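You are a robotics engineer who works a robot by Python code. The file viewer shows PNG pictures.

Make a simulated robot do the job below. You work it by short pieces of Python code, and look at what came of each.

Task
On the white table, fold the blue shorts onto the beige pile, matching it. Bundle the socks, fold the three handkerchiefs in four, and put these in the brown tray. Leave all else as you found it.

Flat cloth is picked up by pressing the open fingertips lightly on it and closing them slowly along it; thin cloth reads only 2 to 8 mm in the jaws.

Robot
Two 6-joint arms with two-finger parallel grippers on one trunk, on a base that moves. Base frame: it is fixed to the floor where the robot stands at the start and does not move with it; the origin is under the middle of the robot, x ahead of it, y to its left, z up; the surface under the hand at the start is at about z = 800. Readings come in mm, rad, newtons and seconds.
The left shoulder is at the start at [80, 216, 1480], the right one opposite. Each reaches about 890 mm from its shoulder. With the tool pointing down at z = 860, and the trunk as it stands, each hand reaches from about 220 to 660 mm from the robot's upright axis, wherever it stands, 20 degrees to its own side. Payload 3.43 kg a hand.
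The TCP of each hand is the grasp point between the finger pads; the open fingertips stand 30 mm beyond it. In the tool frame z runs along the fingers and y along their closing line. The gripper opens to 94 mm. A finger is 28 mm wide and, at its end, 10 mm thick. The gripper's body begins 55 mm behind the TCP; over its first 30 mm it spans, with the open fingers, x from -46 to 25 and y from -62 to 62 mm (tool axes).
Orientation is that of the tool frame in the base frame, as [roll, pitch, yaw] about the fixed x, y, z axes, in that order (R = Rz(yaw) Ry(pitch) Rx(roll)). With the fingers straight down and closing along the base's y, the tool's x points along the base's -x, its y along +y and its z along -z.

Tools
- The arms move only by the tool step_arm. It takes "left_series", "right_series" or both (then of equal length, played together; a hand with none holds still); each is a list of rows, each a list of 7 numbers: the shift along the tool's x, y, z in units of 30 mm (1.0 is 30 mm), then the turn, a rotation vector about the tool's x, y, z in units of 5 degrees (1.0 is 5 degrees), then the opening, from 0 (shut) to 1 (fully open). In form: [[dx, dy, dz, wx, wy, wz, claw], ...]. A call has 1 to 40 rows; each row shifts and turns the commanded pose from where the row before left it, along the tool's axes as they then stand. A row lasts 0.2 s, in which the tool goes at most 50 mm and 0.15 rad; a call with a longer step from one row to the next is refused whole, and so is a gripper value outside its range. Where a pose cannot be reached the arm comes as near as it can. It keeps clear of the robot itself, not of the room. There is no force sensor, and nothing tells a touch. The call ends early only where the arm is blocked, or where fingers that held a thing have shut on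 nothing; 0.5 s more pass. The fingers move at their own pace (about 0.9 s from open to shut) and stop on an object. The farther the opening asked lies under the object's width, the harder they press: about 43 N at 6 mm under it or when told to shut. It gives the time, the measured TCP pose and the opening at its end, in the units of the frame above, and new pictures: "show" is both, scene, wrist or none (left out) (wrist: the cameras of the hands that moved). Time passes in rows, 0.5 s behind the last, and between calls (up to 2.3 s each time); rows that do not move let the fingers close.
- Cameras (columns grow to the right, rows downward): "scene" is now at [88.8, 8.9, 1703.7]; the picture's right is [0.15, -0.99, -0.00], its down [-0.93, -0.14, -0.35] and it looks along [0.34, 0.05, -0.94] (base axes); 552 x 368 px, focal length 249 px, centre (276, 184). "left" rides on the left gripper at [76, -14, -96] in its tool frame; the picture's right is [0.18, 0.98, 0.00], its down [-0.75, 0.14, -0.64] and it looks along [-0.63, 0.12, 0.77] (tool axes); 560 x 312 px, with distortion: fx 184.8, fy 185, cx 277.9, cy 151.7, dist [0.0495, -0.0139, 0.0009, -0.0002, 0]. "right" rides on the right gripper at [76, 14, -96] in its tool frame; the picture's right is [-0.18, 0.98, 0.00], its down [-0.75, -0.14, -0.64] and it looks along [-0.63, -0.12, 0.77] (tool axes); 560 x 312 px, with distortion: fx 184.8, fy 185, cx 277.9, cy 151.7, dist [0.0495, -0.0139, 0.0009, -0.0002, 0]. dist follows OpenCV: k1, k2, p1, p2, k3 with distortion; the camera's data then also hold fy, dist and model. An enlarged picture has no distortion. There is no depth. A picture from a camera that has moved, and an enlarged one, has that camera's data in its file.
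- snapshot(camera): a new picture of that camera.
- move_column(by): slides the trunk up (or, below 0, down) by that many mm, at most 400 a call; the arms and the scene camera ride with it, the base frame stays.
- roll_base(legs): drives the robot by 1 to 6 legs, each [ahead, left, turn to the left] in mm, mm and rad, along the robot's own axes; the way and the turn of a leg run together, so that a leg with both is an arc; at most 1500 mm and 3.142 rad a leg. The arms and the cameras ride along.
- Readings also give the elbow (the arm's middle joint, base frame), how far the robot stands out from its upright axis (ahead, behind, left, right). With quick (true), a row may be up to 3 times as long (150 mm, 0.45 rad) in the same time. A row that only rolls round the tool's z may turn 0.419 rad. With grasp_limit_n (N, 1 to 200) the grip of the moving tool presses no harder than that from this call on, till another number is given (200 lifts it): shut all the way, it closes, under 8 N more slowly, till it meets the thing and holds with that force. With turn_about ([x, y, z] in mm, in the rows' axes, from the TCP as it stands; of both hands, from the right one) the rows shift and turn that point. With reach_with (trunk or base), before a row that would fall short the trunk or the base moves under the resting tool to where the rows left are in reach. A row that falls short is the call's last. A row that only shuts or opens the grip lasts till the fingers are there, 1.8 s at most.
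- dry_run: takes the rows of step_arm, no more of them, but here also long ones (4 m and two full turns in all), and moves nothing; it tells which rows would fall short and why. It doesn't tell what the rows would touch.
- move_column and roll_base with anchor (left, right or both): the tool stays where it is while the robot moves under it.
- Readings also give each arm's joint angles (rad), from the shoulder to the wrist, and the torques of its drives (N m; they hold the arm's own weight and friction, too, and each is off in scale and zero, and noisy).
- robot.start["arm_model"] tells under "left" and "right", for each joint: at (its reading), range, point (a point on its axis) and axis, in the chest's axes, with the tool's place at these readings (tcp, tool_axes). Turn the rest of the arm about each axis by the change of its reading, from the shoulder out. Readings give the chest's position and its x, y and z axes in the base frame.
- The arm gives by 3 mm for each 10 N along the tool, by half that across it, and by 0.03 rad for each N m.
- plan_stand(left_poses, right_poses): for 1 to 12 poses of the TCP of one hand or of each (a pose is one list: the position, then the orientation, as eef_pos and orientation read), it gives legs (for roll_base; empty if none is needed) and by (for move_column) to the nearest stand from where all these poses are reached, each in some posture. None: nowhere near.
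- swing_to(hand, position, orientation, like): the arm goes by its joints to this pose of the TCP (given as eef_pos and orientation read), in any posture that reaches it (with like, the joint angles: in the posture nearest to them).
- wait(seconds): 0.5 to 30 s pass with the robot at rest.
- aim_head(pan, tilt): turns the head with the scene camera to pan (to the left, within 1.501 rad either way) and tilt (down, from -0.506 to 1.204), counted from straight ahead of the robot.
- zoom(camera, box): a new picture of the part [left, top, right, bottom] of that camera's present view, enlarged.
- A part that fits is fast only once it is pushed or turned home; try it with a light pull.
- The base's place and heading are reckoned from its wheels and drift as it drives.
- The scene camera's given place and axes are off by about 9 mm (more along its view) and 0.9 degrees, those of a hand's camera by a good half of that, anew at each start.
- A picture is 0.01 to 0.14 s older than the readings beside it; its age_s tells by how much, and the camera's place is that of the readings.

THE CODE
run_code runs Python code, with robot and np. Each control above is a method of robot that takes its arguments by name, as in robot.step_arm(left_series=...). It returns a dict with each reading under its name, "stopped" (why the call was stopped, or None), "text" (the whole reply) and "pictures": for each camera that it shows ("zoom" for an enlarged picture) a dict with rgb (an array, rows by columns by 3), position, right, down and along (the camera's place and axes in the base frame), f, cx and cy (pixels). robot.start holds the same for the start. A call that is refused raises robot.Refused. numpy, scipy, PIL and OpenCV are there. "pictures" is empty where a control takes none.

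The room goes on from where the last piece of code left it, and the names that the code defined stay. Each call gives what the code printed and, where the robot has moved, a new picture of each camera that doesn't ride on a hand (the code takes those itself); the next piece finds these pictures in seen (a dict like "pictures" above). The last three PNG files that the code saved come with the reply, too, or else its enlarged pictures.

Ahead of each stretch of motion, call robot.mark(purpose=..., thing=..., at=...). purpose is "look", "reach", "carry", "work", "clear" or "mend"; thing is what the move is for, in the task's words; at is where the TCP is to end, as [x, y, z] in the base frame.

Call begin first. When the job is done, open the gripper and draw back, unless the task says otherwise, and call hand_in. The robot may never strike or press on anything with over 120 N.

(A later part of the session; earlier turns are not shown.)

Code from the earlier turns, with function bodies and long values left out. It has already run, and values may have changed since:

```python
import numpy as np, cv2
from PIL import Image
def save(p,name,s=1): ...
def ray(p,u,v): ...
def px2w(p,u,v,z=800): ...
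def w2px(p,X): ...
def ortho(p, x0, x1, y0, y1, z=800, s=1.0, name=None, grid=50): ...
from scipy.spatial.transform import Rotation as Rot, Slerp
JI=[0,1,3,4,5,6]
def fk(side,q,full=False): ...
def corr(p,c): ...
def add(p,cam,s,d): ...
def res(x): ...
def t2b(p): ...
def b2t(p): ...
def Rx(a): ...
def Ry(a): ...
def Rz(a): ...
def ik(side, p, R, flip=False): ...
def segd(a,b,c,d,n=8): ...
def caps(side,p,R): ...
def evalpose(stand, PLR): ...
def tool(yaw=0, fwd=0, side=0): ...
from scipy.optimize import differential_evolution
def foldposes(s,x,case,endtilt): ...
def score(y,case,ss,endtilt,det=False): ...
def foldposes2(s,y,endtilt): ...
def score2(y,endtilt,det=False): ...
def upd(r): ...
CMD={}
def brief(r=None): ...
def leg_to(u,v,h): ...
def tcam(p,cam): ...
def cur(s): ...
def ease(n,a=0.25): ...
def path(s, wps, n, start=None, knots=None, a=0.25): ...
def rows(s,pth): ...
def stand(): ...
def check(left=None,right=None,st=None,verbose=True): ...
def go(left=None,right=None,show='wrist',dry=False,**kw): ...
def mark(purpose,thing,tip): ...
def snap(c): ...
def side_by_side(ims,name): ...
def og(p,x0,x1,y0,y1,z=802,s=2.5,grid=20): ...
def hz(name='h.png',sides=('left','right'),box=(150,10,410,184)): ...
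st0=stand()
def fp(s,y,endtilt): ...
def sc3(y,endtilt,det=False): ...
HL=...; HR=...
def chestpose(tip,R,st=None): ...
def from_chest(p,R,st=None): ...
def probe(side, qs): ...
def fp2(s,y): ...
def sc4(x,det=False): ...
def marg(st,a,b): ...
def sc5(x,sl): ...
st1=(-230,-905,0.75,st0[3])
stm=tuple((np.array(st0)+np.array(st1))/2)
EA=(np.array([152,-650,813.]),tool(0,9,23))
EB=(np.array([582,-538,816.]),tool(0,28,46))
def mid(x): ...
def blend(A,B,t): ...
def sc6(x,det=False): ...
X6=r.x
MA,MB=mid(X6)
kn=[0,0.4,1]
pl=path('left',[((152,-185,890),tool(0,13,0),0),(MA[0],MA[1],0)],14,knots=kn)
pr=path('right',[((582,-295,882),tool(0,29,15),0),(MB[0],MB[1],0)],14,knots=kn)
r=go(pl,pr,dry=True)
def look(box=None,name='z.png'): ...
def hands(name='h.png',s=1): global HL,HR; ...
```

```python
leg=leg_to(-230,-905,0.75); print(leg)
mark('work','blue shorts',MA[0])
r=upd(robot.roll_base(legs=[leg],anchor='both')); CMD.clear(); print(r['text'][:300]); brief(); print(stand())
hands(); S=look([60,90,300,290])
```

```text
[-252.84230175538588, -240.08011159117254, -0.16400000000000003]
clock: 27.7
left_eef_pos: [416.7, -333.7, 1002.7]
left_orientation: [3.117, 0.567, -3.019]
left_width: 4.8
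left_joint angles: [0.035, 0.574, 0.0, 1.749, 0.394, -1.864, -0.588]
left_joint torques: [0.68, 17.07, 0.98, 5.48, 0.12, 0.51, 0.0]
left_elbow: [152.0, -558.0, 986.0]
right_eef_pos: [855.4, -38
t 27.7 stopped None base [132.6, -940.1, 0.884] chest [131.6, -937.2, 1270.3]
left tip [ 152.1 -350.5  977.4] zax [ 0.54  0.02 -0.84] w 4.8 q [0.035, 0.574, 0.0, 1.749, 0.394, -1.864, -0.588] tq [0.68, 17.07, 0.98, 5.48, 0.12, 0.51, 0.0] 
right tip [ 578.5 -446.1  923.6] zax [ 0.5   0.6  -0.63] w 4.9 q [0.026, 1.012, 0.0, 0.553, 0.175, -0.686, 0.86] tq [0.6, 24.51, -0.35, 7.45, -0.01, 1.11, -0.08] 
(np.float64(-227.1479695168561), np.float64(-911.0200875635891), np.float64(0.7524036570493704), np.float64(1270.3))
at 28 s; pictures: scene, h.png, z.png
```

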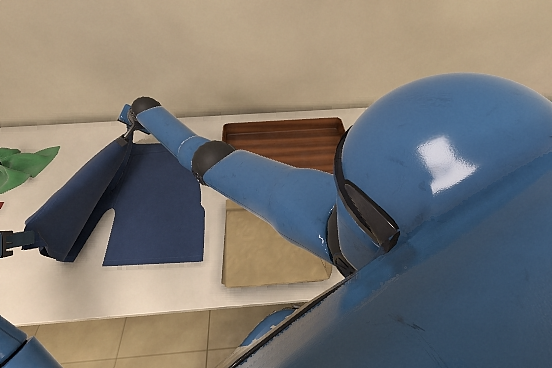

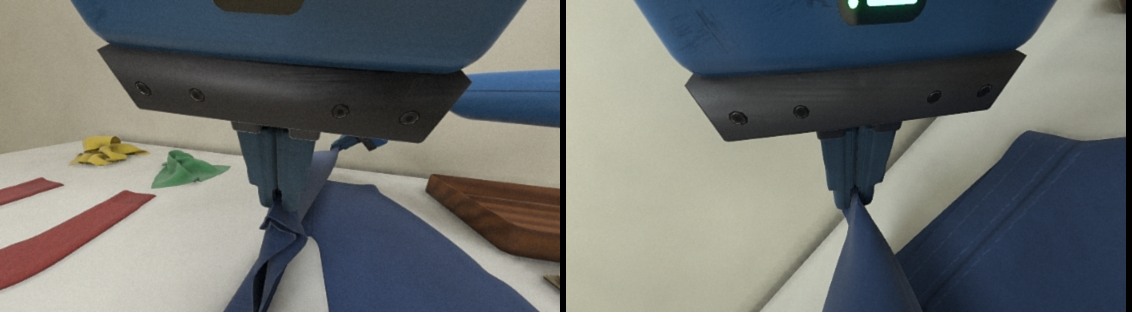

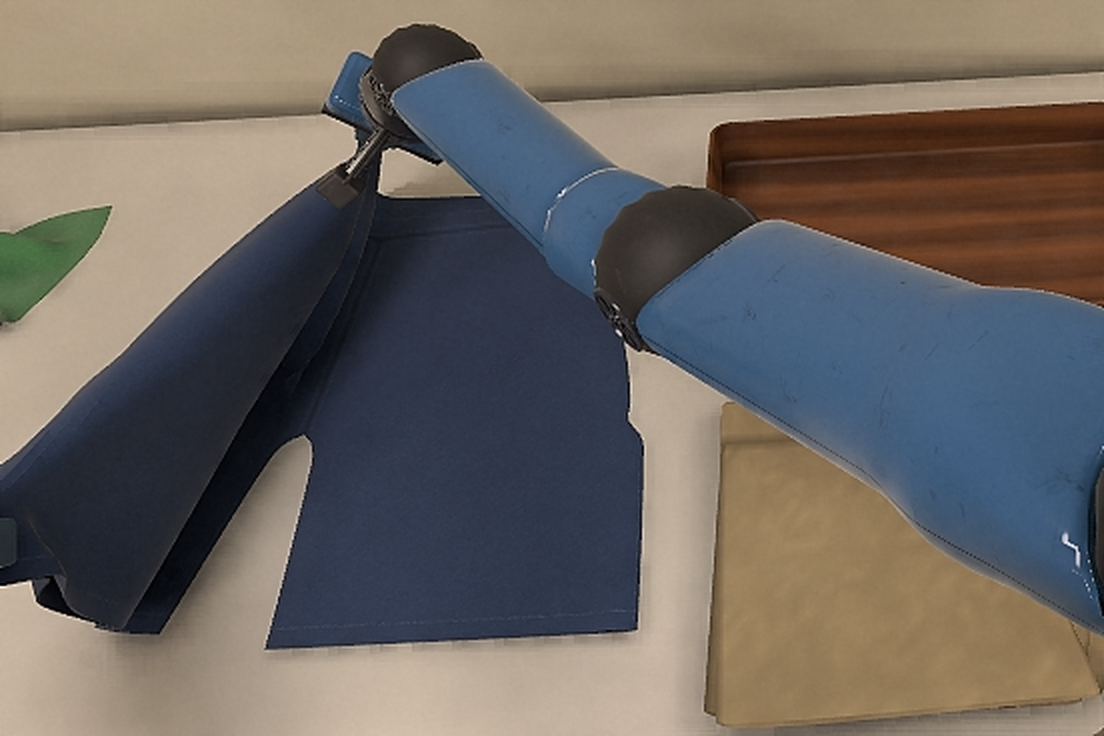

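```python
S0=snap('scene')
Image.fromarray(og(S,50,680,-850,-200,z=803,s=1.6,grid=50)).save('a.png')
Image.fromarray(og(HR,450,700,-700,-380,z=803,s=2.5,grid=20)).save('b.png')
Sp=look([200,170,380,300],'z.png')
```

```text
at 28 s; pictures: a.png, b.png, z.png
```

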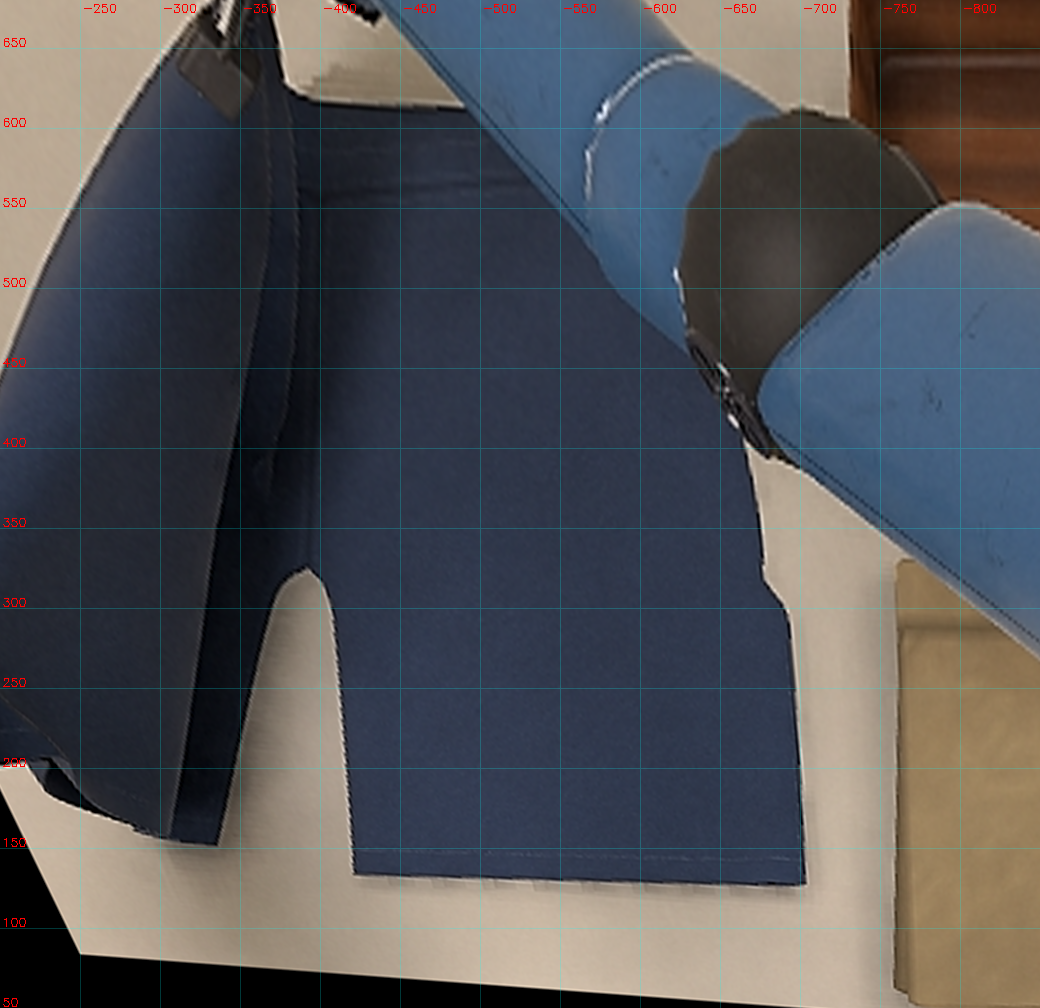

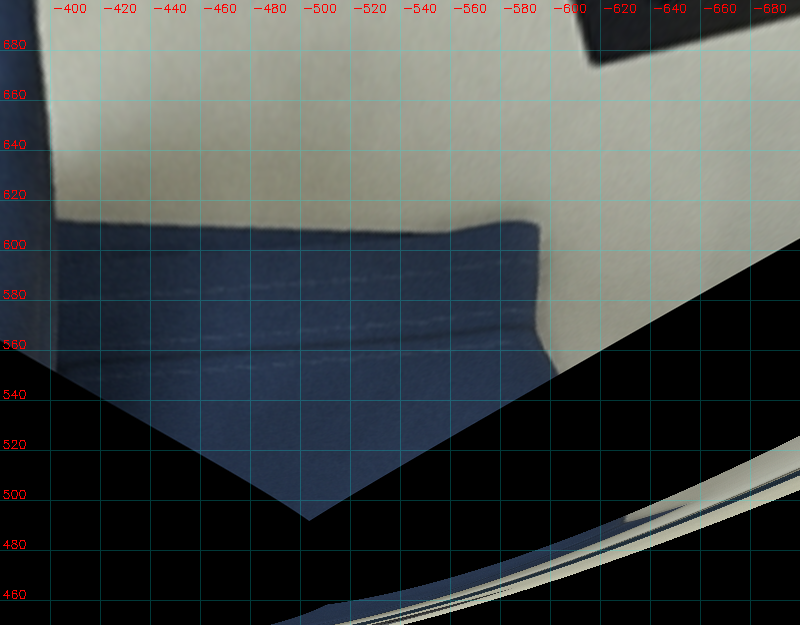

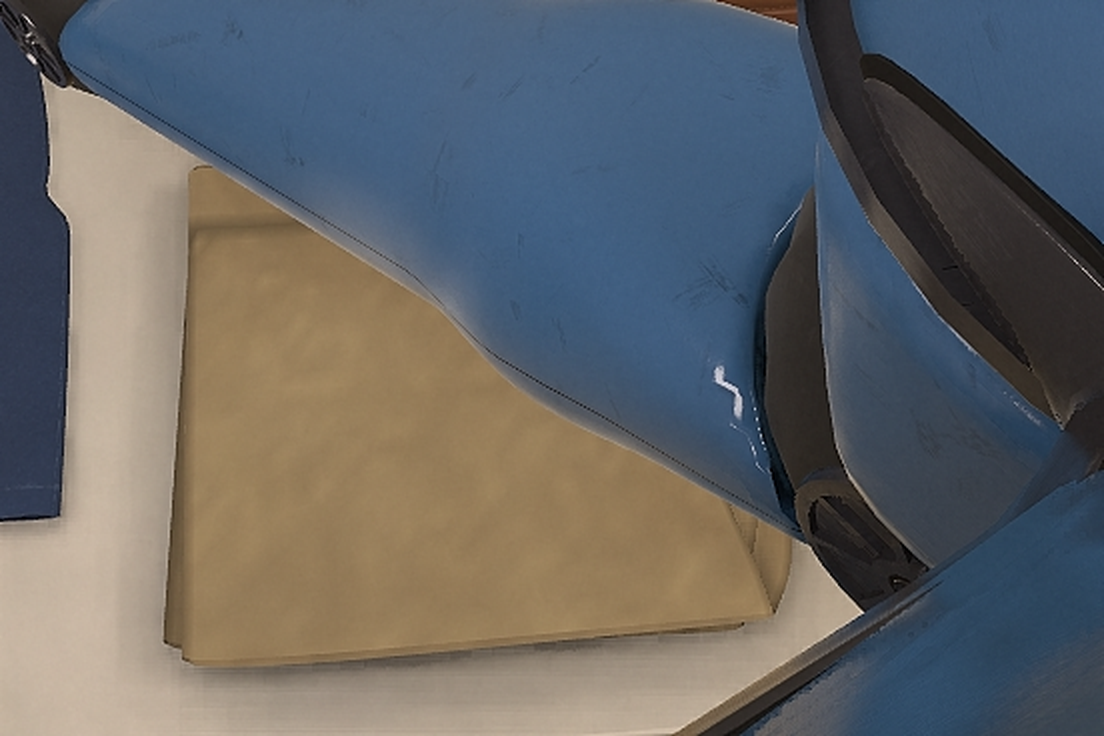

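```python
kn=[0,0.3,0.66,1]
pl=path('left',[((153,-432,1033),tool(0,32,10),0),((152,-575,955),tool(0,22,18),0),((153,-655,818),tool(0,10,24),0)],15,knots=kn,a=0.2)
pr=path('right',[((579,-468,926),tool(0,30,45),0),((581,-512,888),tool(0,29,46),0),((583,-545,821),tool(0,28,46),0)],15,knots=kn,a=0.2)
r=go(pl,pr,dry=True)
if 'every row' in r['text']:
    mark('work','blue shorts',pl[-1][0]); go(pl,pr,show=None); hands(); look([60,90,300,290])
```

```text
left_series max step 42 mm 0.055 rad
right_series max step 18 mm 0.007 rad
clear 43 | L reach 190 joint -0.05 elbow 69 | R reach 10 joint 0.53 elbow 172 [14 14  6 13  0  0 12]
left hand would fall short: row 6 (row 6: joint 5 at its end (1 is at the shoulder); short by 31.0 mm and 0.052 rad; another posture of the arm reaches the last pose; with reach_with the robot looks for a place from which the rows are in reach)
at 28 s; pictures: scene
```

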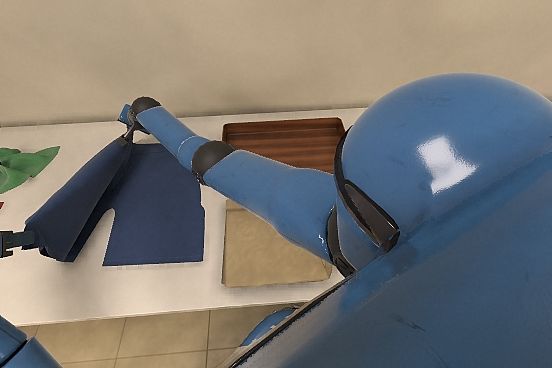

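```python
pl=path('left',[((153,-432,1030),tool(0,42,12),0),((152,-575,955),tool(0,32,22),0),((153,-655,818),tool(0,11,24),0)],15,knots=kn,a=0.2)
r=go(pl,pr,dry=True)
if 'every row' in r['text']:
    mark('work','blue shorts',pl[-1][0]); go(pl,pr,show=None); hands(); look([60,90,300,290])
```

```text
left_series max step 41 mm 0.087 rad
right_series max step 18 mm 0.007 rad
clear 45 | L reach 193 joint 0.10 elbow 64 | R reach 10 joint 0.53 elbow 172 [14 14 14  9  0  0 12]
every row is in reach
t 31.7 stopped None base [132.6, -940.1, 0.884] chest [131.0, -937.9, 1270.4]
left tip [ 152.6 -655.3  818.2] zax [ 0.19  0.4  -0.9 ] w 4.6 q [-0.871, 0.244, 0.0, 1.763, -0.452, -1.822, -0.079] tq [0.97, 11.37, 0.59, 5.77, -0.33, 0.02, -0.03] ('cmd err', array([-0.4, -0.4,  0.2]))
right tip [ 582.  -545.8  821.4] zax [ 0.47  0.63 -0.62] w 4.9 q [0.178, 0.756, 0.0, 0.724, 0.468, -0.658, 0.532] tq [0.02, 21.08, -0.2, 7.04, 0.41, 0.97, -0.15] ('cmd err', array([-1. , -0.7,  0.5]))
at 32 s; pictures: scene, h.png, z.png
```

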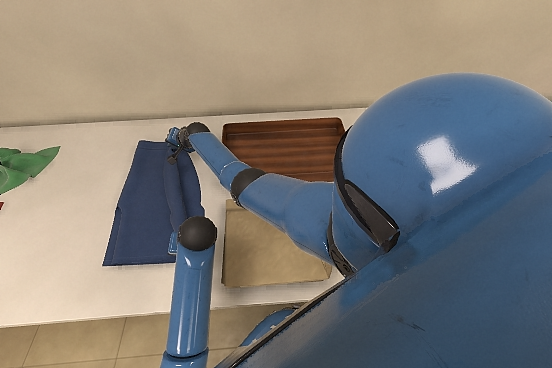

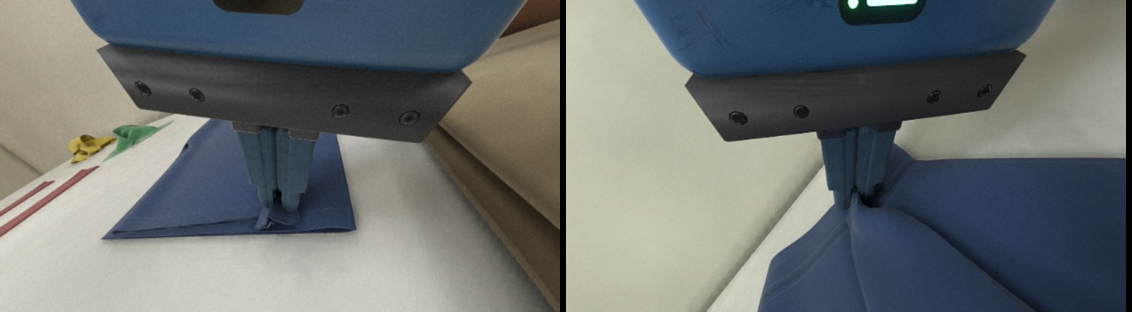

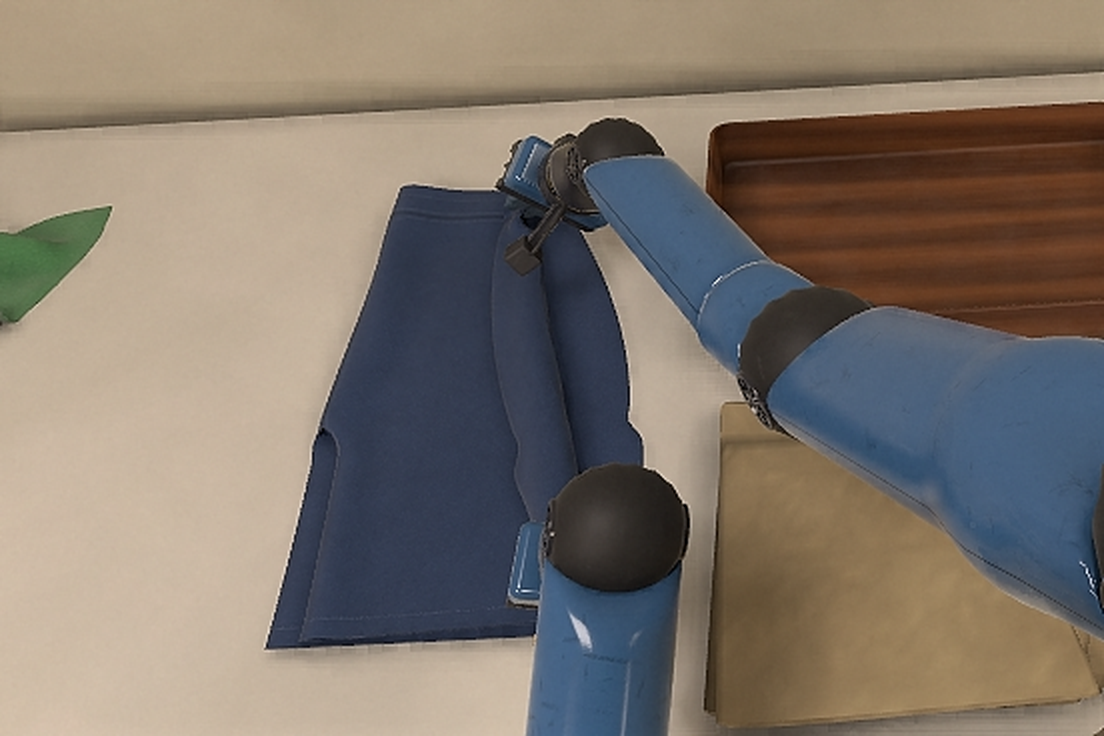

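```python
Sz=tcam(robot.zoom(camera='scene',box=[80,120,240,280])['pictures']['zoom'],'scene')
Image.fromarray(og(Sz,80,660,-760,-340,z=806,s=1.8,grid=20)).save('a.png')
hz('h.png',box=(130,10,430,210))
side_by_side([og(HL,90,260,-740,-400,z=805,s=2.2,grid=20),og(HR,480,660,-660,-380,z=806,s=2.2,grid=20)],'b.png')
```

```text
at 32 s; pictures: a.png, h.png, b.png
```

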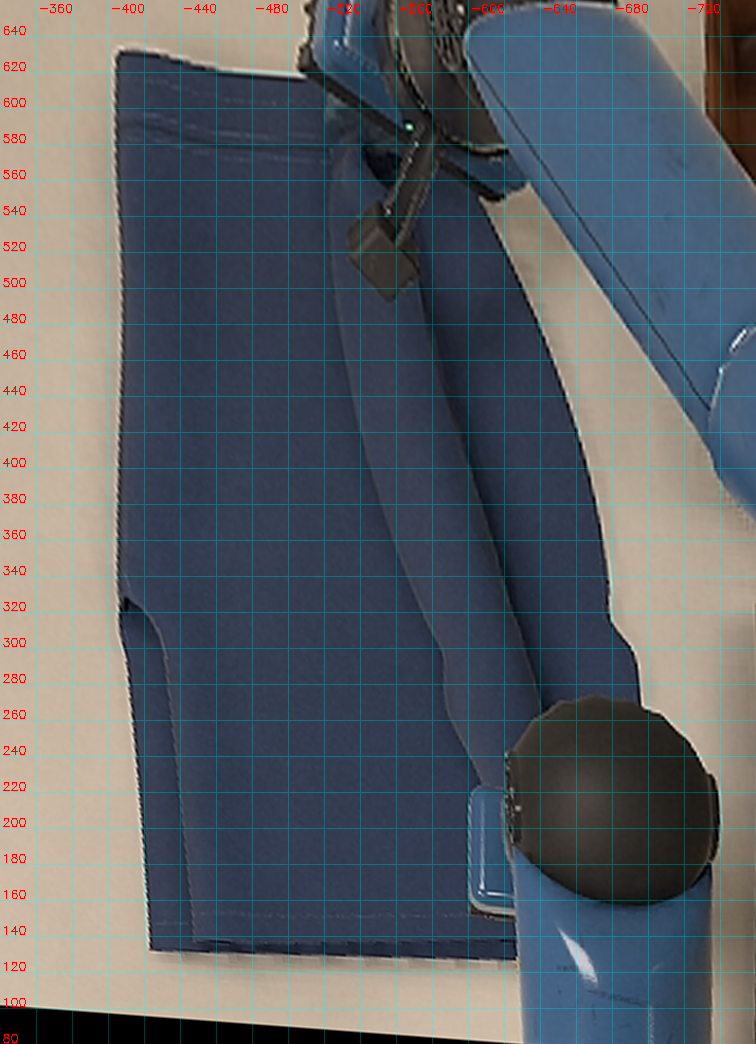

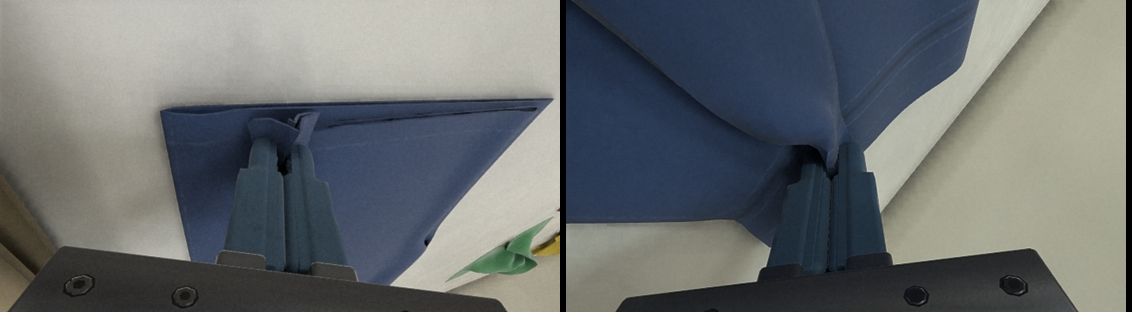

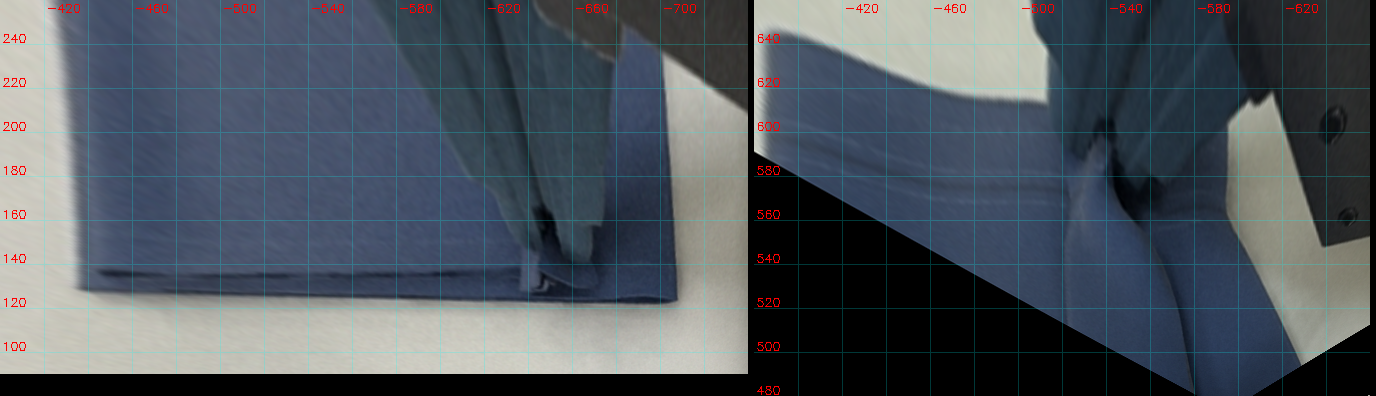

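```python
kn=[0,0.25,0.7,1]
pl=path('left',[((153,-662,818),tool(0,10,16),26),((153,-718,817),tool(0,8,5),30),((150,-715,880),tool(0,12,0),40)],14,knots=kn,a=0.2)
pr=path('right',[((583,-553,825),tool(0,29,34),26),((583,-612,822),tool(0,30,20),30),((565,-630,885),tool(0,30,20),40)],14,knots=kn,a=0.2)
r=go(pl,pr,dry=True)
if 'every row' in r['text']:
    mark('clear','blue shorts',pl[-1][0]); go(pl,pr,show=None); hands(); look([60,90,300,290])
```

```text
left_series max step 22 mm 0.048 rad
right_series max step 23 mm 0.072 rad
clear 38 | L reach 192 joint -0.04 elbow 68 | R reach 20 joint 0.67 elbow 149 [ 7  8 13  0  0  0 13]
left hand would fall short: row 13, 14 (row 13: joint 5 at its end (1 is at the shoulder); short by 7.0 mm and 0.0 rad; the last pose is in reach with the trunk moved by 50.0 mm; with reach_with the robot looks for a place from which the rows are in reach)
at 32 s; pictures: scene
```

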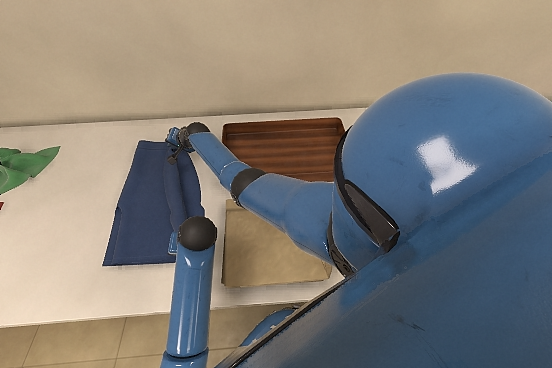

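```python
pl=path('left',[((153,-662,818),tool(0,11,16),26),((153,-718,818),tool(0,13,3),30),((165,-712,870),tool(0,22,-5),40)],14,knots=kn,a=0.2)
def trygo(pl=None,pr=None,purpose='work',thing='',**kw):
    a={}
    for s,pt in [('left',pl),('right',pr)]:
        if pt: a[s+'_series'],_=rows(s,pt)
    for k,v in a.items():
        v=np.array(v); ms,mr=np.linalg.norm(v[:,:3],axis=1).max()*30,np.linalg.norm(v[:,3:6],axis=1).max()*np.radians(5)
        if (ms>49 or mr>0.148) and not kw.get('quick'): print('TOO FAST',k,ms,mr); return False
    check(pl,pr); t=robot.dry_run(**a)['text']
    if 'every row is in reach' not in t: print('NOT RUN',t[:500]); return False
    mark(purpose,thing,(pl or pr)[-1][0]); r=go(pl,pr,show=None,**kw); return not r['stopped']
if trygo(pl,pr,'clear','blue shorts'): hands(); look([60,90,300,290])
```

```text
clear 47 | L reach 193 joint 0.11 elbow 64 | R reach 20 joint 0.67 elbow 149 [ 0  0  0 10  0  0 13]
t 35.1 stopped None base [132.6, -940.1, 0.884] chest [131.3, -937.7, 1270.3]
left tip [ 164.7 -712.2  870.5] zax [ 0.37 -0.08 -0.92] w 40.5 q [-0.738, 0.229, 0.0, 1.99, 0.086, -1.834, 0.042] tq [0.27, 11.97, 1.1, 5.83, -0.03, 0.42, 0.02] ('cmd err', array([-0.2, -0.3,  0.5]))
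right tip [ 564.4 -630.6  885.2] zax [ 0.5   0.3  -0.81] w 40.5 q [0.162, 0.661, 0.0, 1.244, -0.033, -1.285, 0.688] tq [-0.24, 20.23, -0.36, 6.96, -0.01, 0.8, -0.16] ('cmd err', array([-0.6, -0.6,  0.2]))
at 35 s; pictures: scene, h.png, z.png
```

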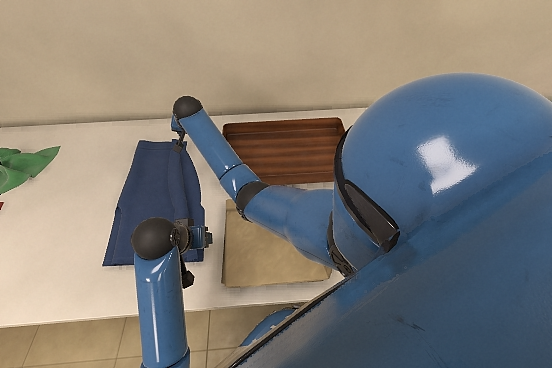

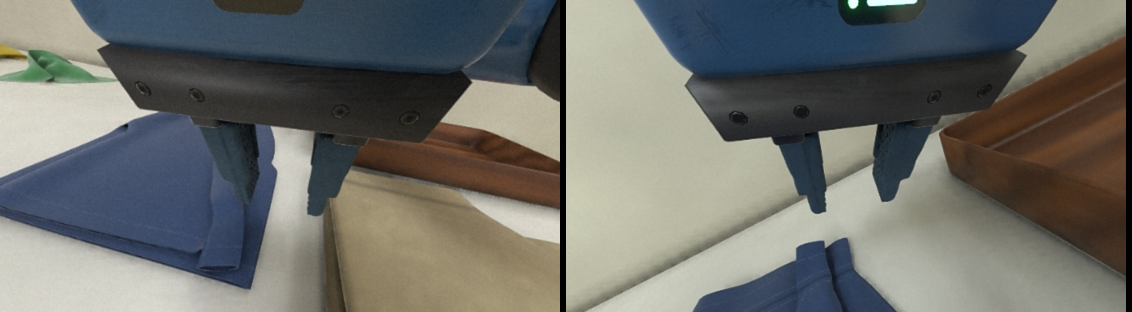

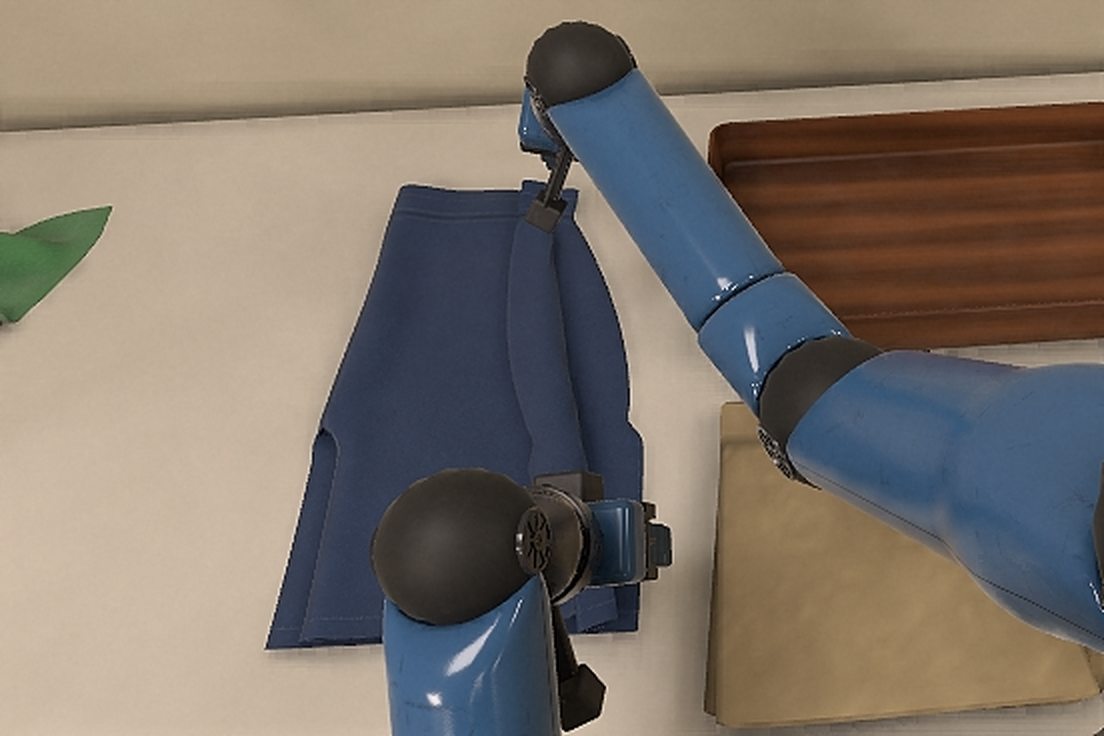

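```python
r=robot.zoom(camera='left',box=[270,10,420,160]); Image.fromarray(r['pictures']['zoom']['rgb'][::-1,::-1]).resize((1120,624),Image.LANCZOS).save('a.png')
Sz=tcam(robot.zoom(camera='scene',box=[80,120,240,280])['pictures']['zoom'],'scene')
side_by_side([og(Sz,80,660,-760,-360,z=807,s=1.6,grid=20),og(HL,100,400,-740,-540,z=808,s=3,grid=20)],'b.png')
```

```text
at 35 s; pictures: a.png, b.png
```

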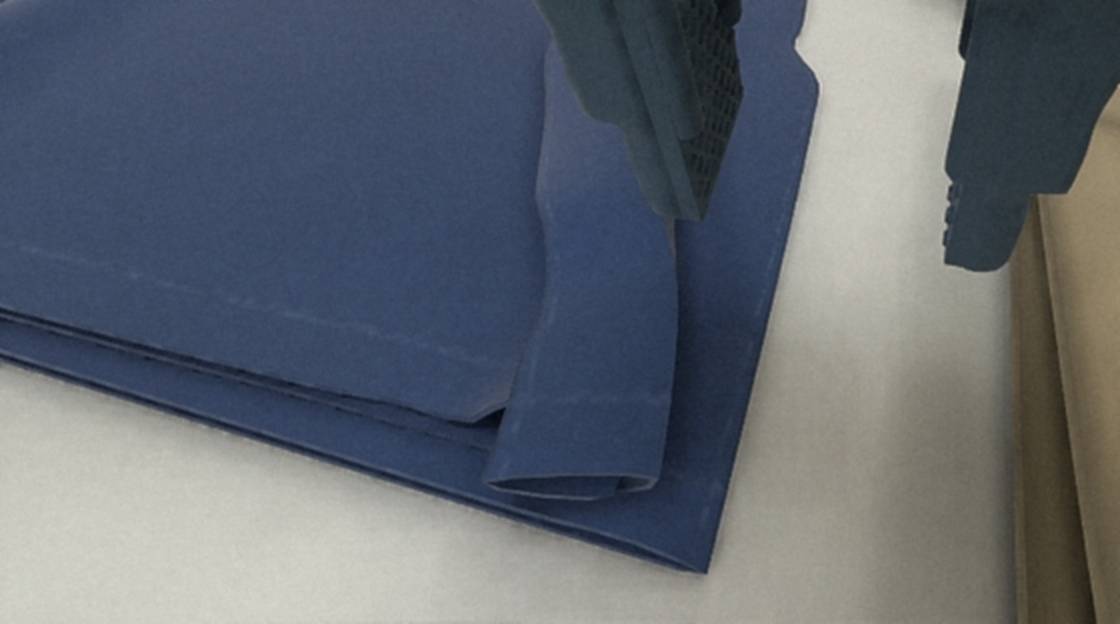

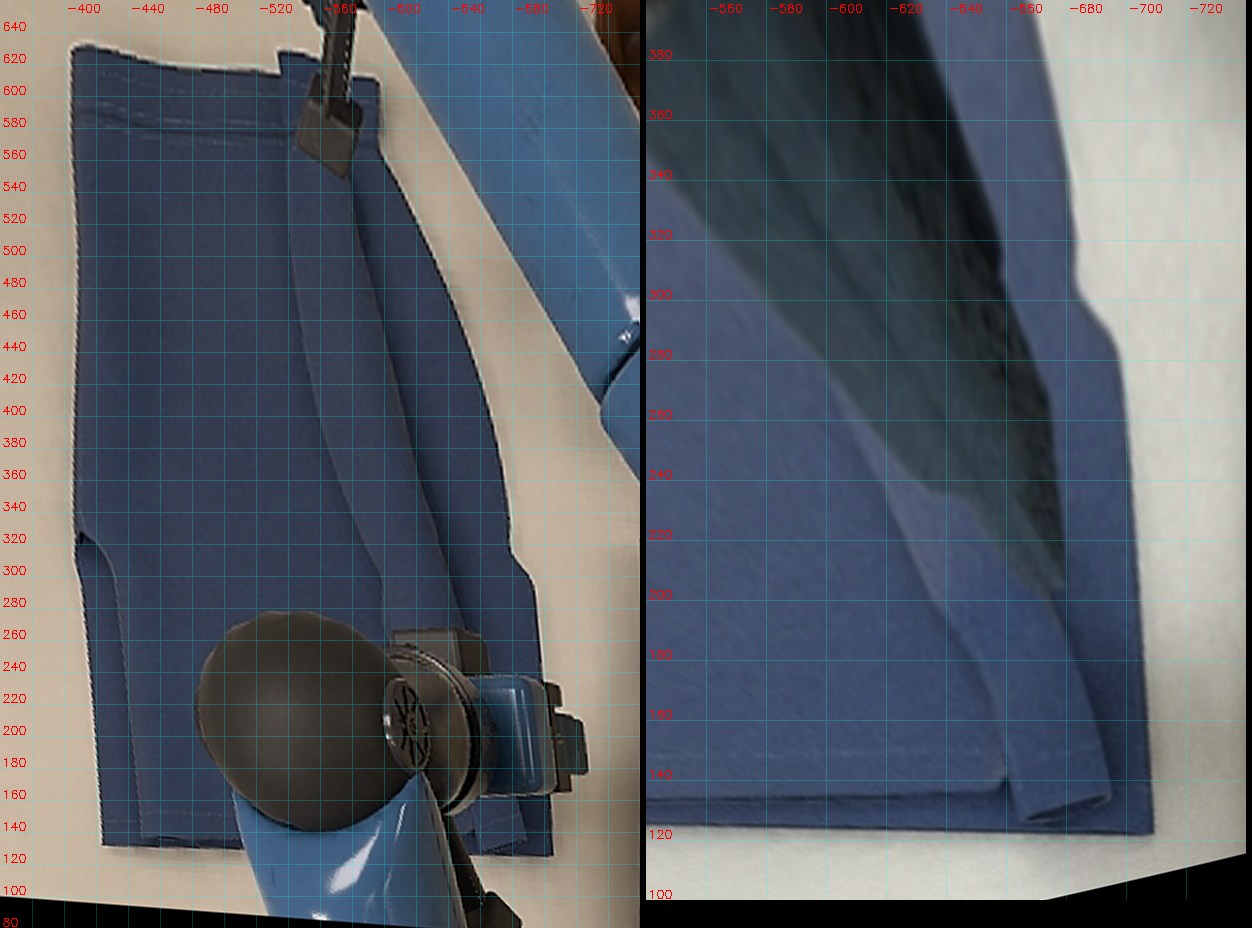

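```python
def m2(st,a=None,b=None):
    d={}
    if a is not None: d['left']=(np.array(a[0],float)-30*a[1][:,2],a[1])
    if b is not None: d['right']=(np.array(b[0],float)-30*b[1][:,2],b[1])
    o,cl=evalpose(st,d); return 'cl %.0f '%cl+' | '.join('%s reach %.0f joint %.2f elb %.0f q%s'%(k[0],o[k][1],o[k][2],o[k][3],o[k][0][JI].round(2)) for k in o)
for st in [(-212,-570,0.0,1270),(-212,-580,0.15,1270)]:
    print(st)
    for b in [((470,-520,808),tool(106)),((500,-640,808),tool(106)),((400,-530,808),tool(106)),((205,-608,808),tool(106)),((230,-712,808),tool(106)),((345,-660,803),tool(90))]:
        print('  ',b[0],m2(st,((345,-330,880),tool(-90)),b))
    print('  pinch',m2(st,((345,-420,803),tool(-90)),((345,-660,803),tool(90))))
    print('  lift',m2(st,((345,-420,915),tool(-90,30)),((345,-660,915),tool(90,30))))
st=(-470,-920,0,1440)
for u,z,f in [(345,1115,35),(200,1000,45),(55,845,55)]: print(m2(st,((u,-780,z),tool(-90,f)),((u,-1020,z),tool(90,f))))
```

```text
(-212, -570, 0.0, 1270)
   (470, -520, 808) cl 128 l reach 181 joint -0.17 elb 103 q[ 0.05  0.47  1.71  0.   -2.18 -1.62] | r reach -12 joint 0.18 elb 291 q[-0.42  1.14  0.22 -0.   -1.35 -1.43]
   (500, -640, 808) cl 241 l reach 181 joint -0.17 elb 103 q[ 0.05  0.47  1.71  0.   -2.18 -1.62] | r reach -4 joint 0.18 elb 290 q[-0.23  1.13  0.22 -0.   -1.35 -1.62]
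   (400, -530, 808) cl 111 l reach 181 joint -0.17 elb 103 q[ 0.05  0.47  1.71  0.   -2.18 -1.62] | r reach 51 joint 0.27 elb 167 q[-0.45  0.74  1.   -0.   -1.74 -1.4 ]
   (205, -608, 808) cl 175 l reach 181 joint -0.17 elb 103 q[ 0.05  0.47  1.71  0.   -2.18 -1.62] | r reach 240 joint -0.09 elb 57 q[-0.48  0.14  1.95 -0.   -2.09 -1.37]
   (230, -712, 808) cl 280 l reach 181 joint -0.17 elb 103 q[ 0.05  0.47  1.71  0.   -2.18 -1.62] | r reach 250 joint -0.09 elb 54 q[-0.2   0.11  1.99 -0.   -2.1  -1.65]
   (345, -660, 803) cl 234 l reach 181 joint -0.17 elb 103 q[ 0.05  0.47  1.71  0.   -2.18 -1.62] | r reach 138 joint 0.06 elb 96 q[-0.26  0.43  1.52 -0.   -1.95 -1.31]
  pinch cl 144 l reach 149 joint 0.04 elb 90 q[-0.14  0.4   1.57  0.   -1.96 -1.43] | r reach 138 joint 0.06 elb 96 q[-0.26  0.43  1.52 -0.   -1.95 -1.31]
  lift cl 144 l reach 288 joint 0.18 elb 64 q[-0.18  0.21  2.13 -0.09 -1.82 -1.44] | r reach 274 joint 0.18 elb 68 q[-0.34  0.25  2.08 -0.17 -1.82 -1.32]
(-212, -580, 0.15, 1270)
   (470, -520, 808) cl 128 l reach 150 joint -0.11 elb 121 q[-0.1   0.55  1.57  0.   -2.12 -1.62] | r reach 16 joint 0.43 elb 220 q[-0.28  0.92  0.65 -0.   -1.57 -1.42]
   (500, -640, 808) cl 241 l reach 150 joint -0.11 elb 121 q[-0.1   0.55  1.57  0.   -2.12 -1.62] | r reach 26 joint 0.38 elb 201 q[-0.08  0.86  0.77 -0.   -1.63 -1.62]
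   (400, -530, 808) cl 111 l reach 150 joint -0.11 elb 121 q[-0.1   0.55  1.57  0.   -2.12 -1.62] | r reach 79 joint 0.18 elb 140 q[-0.32  0.63  1.19 -0.   -1.82 -1.38]
   (205, -608, 808) cl 175 l reach 150 joint -0.11 elb 121 q[-0.1   0.55  1.57  0.   -2.12 -1.62] | r reach 265 joint -0.11 elb 51 q[-0.37  0.07  2.05 -0.   -2.11 -1.33]
   (230, -712, 808) cl 280 l reach 150 joint -0.11 elb 121 q[-0.1   0.55  1.57  0.   -2.12 -1.62] | r reach 277 joint -0.11 elb 49 q[-0.06  0.03  2.09 -0.   -2.12 -1.64]
   (345, -660, 803) cl 234 l reach 150 joint -0.11 elb 121 q[-0.1   0.55  1.57  0.   -2.12 -1.62] | r reach 167 joint 0.01 elb 82 q[-0.12  0.35  1.65 -0.   -1.99 -1.31]
  pinch cl 144 l reach 119 joint 0.10 elb 108 q[-0.28  0.49  1.42  0.   -1.91 -1.44] | r reach 167 joint 0.01 elb 82 q[-0.12  0.35  1.65 -0.   -1.99 -1.31]
  lift cl 144 l reach 258 joint 0.22 elb 73 q[-0.31  0.29  2.02 -0.08 -1.79 -1.45] | r reach 302 joint 0.15 elb 60 q[-0.2   0.18  2.18 -0.18 -1.86 -1.31]
cl 144 l reach 64 joint 0.67 elb 368 q[-0.13  0.85  1.09 -0.07 -1.33 -1.45] | r reach 58 joint 0.69 elb 374 q[-0.19  0.87  1.05 -0.11 -1.32 -1.39]
cl 144 l reach 173 joint 0.79 elb 236 q[-0.18  0.23  1.68 -0.14 -1.13 -1.39] | r reach 166 joint 0.70 elb 239 q[-0.27  0.25  1.64 -0.21 -1.14 -1.29]
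cl 144 l reach 153 joint 0.68 elb 218 q[-0.29 -0.21  1.59 -0.52 -0.49 -0.93] | r reach 146 joint 0.54 elb 217 q[-0.43 -0.17  1.55 -0.68 -0.57 -0.72]
at 35 s; pictures: none, as the robot has not moved
```

```python
mark('mend','blue shorts',(400,-530,860))
r=upd(robot.move_column(by=55))
r=upd(robot.roll_base(legs=[leg_to(-218,-585,0.15)])); CMD.clear(); brief(); print(stand())
r=upd(robot.aim_head(pan=-0.25,tilt=1.1))
S0=snap('scene'); Image.fromarray(og(S0,-20,720,-1300,-200,z=805,s=1.2,grid=50)).save('a.png')
```

```text
t 39.2 stopped None base [95.8, -613.2, 0.279] chest [96.4, -613.8, 1325.1]
left tip [ 217.2 -646.7  924.9] zax [ 0.26 -0.28 -0.92] w 40.5 q [-0.738, 0.229, 0.0, 1.988, 0.089, -1.833, 0.042] tq [0.84, 11.83, 1.33, 6.17, 0.06, 0.36, 0.03] 
right tip [ 592.1 -807.   940.7] zax [ 0.58 -0.04 -0.81] w 40.5 q [0.161, 0.663, 0.0, 1.241, -0.037, -1.286, 0.688] tq [0.1, 19.99, -0.31, 7.03, -0.04, 0.71, -0.14] 
(np.float64(-218.82638913412907), np.float64(-585.8165339238204), np.float64(0.14438207545524823), np.float64(1325.1))
at 41 s; pictures: scene, a.png
```

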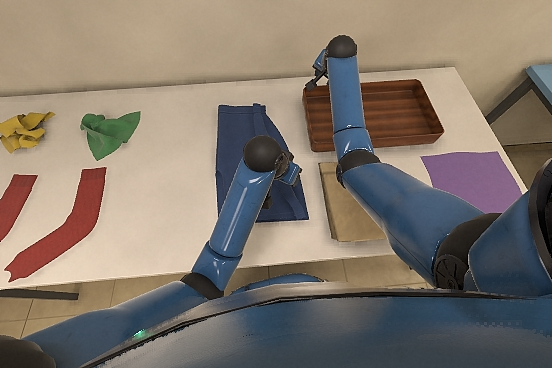

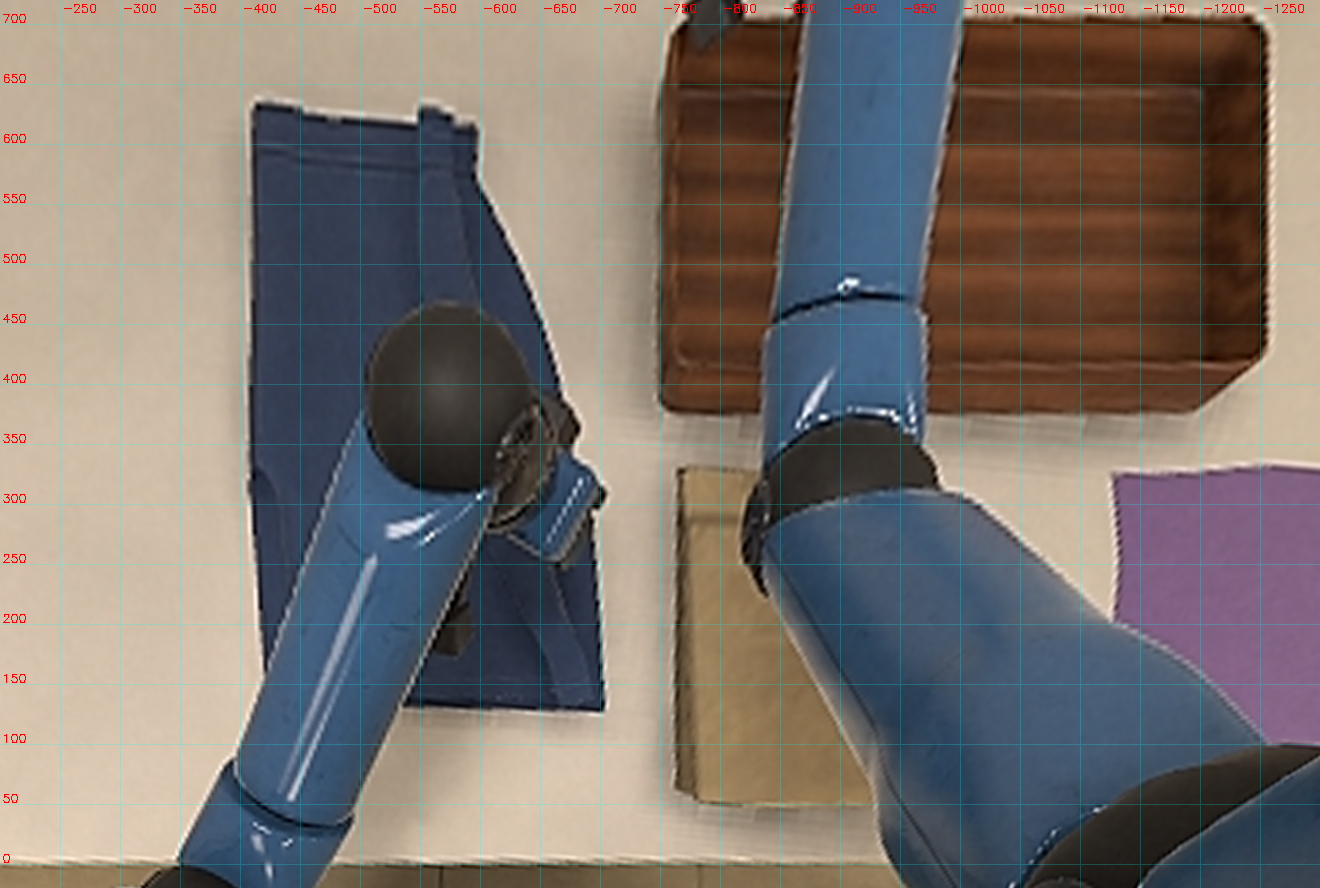

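```python
RW=tool(106)
pl=path('left',[((290,-450,915),tool(-45,10),55),((343,-345,865),tool(-90,3),60)],18,knots=[0,.5,1],a=0.2)
pr=path('right',[((480,-690,915),tool(50,15),70),((404,-535,830),RW,94)],18,knots=[0,.5,1],a=0.2)
if trygo(pl,pr,'mend','blue shorts'):
    hands(); side_by_side([og(HR,260,560,-720,-460,z=809,s=2.5,grid=20),og(HL,200,500,-560,-300,z=806,s=2.5,grid=20)],'b.png')
```

```text
TOO FAST right_series 27.02615151260127 0.21446485610131186
at 41 s; pictures: none, as the robot has not moved
```

```python
def apath(specs,vmax=42,wmax=0.135,nmin=4,**kw):
    # specs: {side: wps}; picks the number of rows from the speed limits
    for n in range(nmin,41):
        P={s:path(s,w,n,**kw) for s,w in specs.items()}; ok=True
        for s,p in P.items():
            v=np.array(rows(s,p)[0]); ok&=np.linalg.norm(v[:,:3],axis=1).max()*30<=vmax and np.linalg.norm(v[:,3:6],axis=1).max()*np.radians(5)<=wmax
        if ok: break
    return P.get('left'),P.get('right')
pl,pr=apath({'left':[((290,-450,915),tool(-45,10),55),((343,-345,865),tool(-90,3),60)],'right':[((480,-690,915),tool(55,15),70),((404,-535,830),RW,94)]},knots=[0,.52,1],a=0.15,wmax=0.145)
print(len(pl))
if trygo(pl,pr,'mend','blue shorts'):
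    hands(); side_by_side([og(HR,260,560,-720,-460,z=809,s=2.5,grid=20),og(HL,200,500,-560,-300,z=806,s=2.5,grid=20)],'b.png')
```

```text
26
clear 55 | L reach 134 joint -0.01 elbow 121 | R reach 55 joint 0.23 elbow 183 [ 0 25 12  0 25 17 16]
t 46.2 stopped None base [95.8, -613.4, 0.277] chest [96.4, -613.8, 1325.1]
left tip [ 342.9 -345.4  864.7] zax [ 0.05 -0.   -1.  ] w 60.4 q [-0.112, 0.456, 0.0, 1.496, 0.005, -1.897, -1.599] tq [0.26, 15.13, 1.25, 6.7, -0.08, 0.08, 0.06] ('cmd err', array([-0.2, -0.3, -0.3]))
right tip [ 404.3 -534.7  830.3] zax [ 0. -0. -1.] w 92.5 q [-0.314, 0.661, 0.0, 1.035, -0.002, -1.696, -1.393] tq [-0.04, 18.85, -0.45, 7.07, -0.02, -0.06, -0.15] ('cmd err', array([0.2, 0.3, 0.3]))
at 46 s; pictures: scene, h.png, b.png
```

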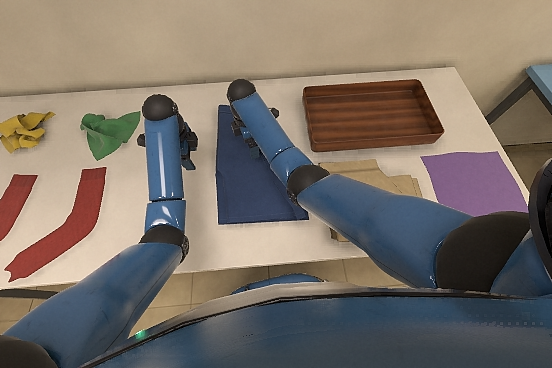

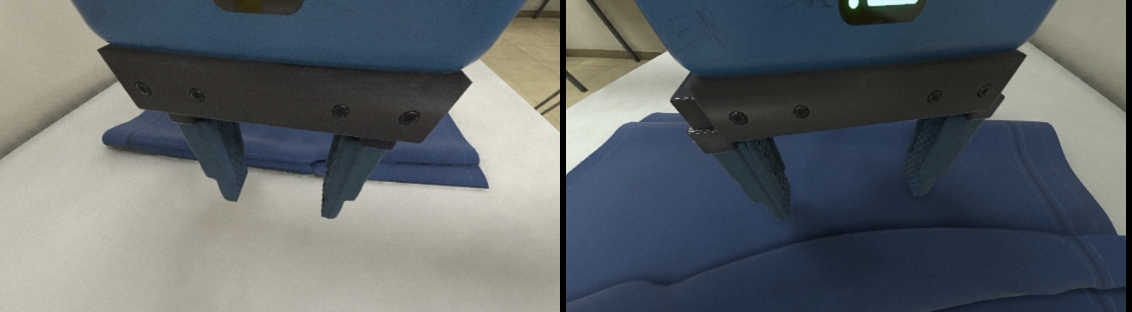

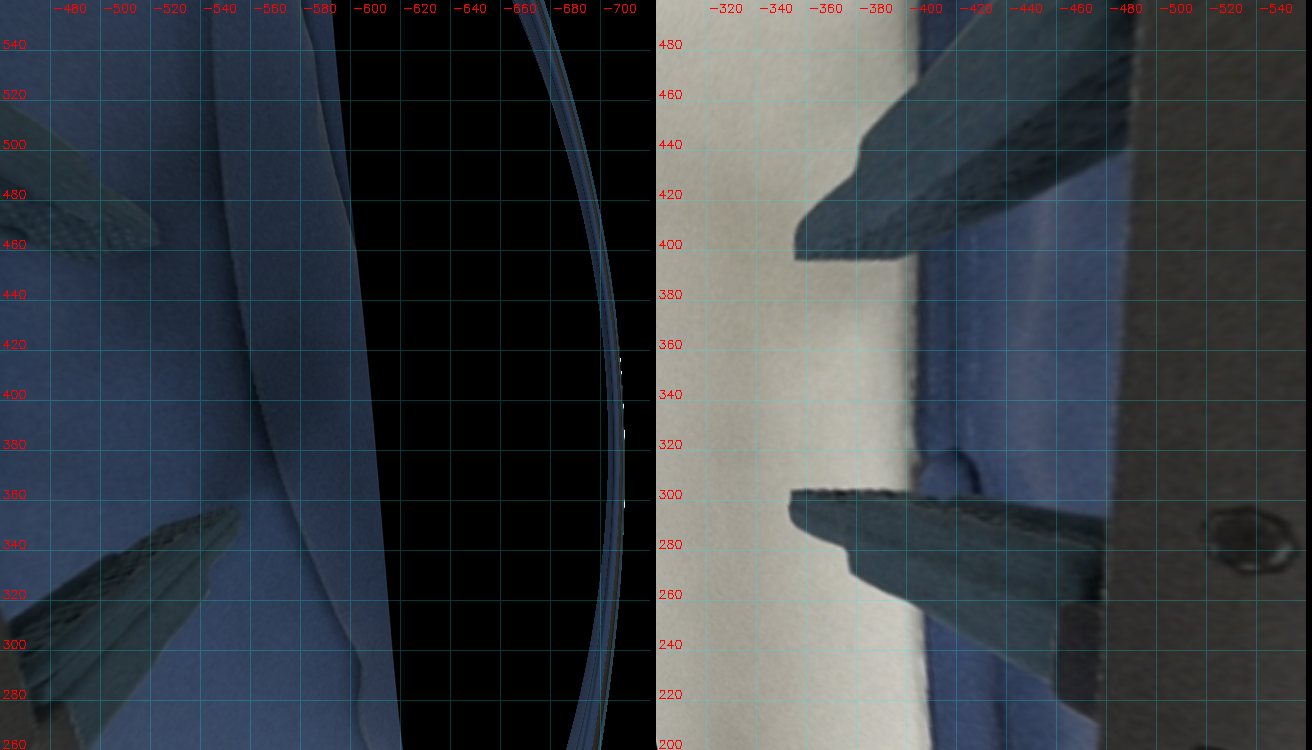

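```python
pr=path('right',[((405,-538,809),RW,94),((407,-546,808),RW,94),((436,-660,808),RW,94),((432,-680,850),RW,94)],15,knots=[0,.14,.2,.82,1],a=0.15)
if trygo(None,pr,'mend','blue shorts'):
    hands(); Sz=look([170,80,380,240])
```

```text
clear 105 | L reach 134 joint 0.11 elbow 157 | R reach 47 joint 0.20 elbow 186 [ 0  0  0  0  2 14 14]
t 49.6 stopped None base [95.8, -613.4, 0.277] chest [96.5, -613.9, 1325.1]
left tip [ 343.3 -345.3  864.2] zax [ 0.05 -0.   -1.  ] w 60.4 q [-0.112, 0.456, 0.0, 1.494, 0.005, -1.895, -1.599] tq [-0.2, 15.62, 1.06, 6.43, -0.09, 0.08, -0.05] ('cmd err', array([ 0.2, -0.2, -0.8]))
right tip [ 432.1 -679.9  850.2] zax [ 0. -0. -1.] w 92.5 q [-0.054, 0.593, 0.0, 1.218, -0.002, -1.808, -1.653] tq [-0.36, 18.6, -0.29, 6.41, -0.07, -0.06, -0.16] ('cmd err', array([0.1, 0.2, 0.2]))
at 50 s; pictures: scene, h.png, z.png
```

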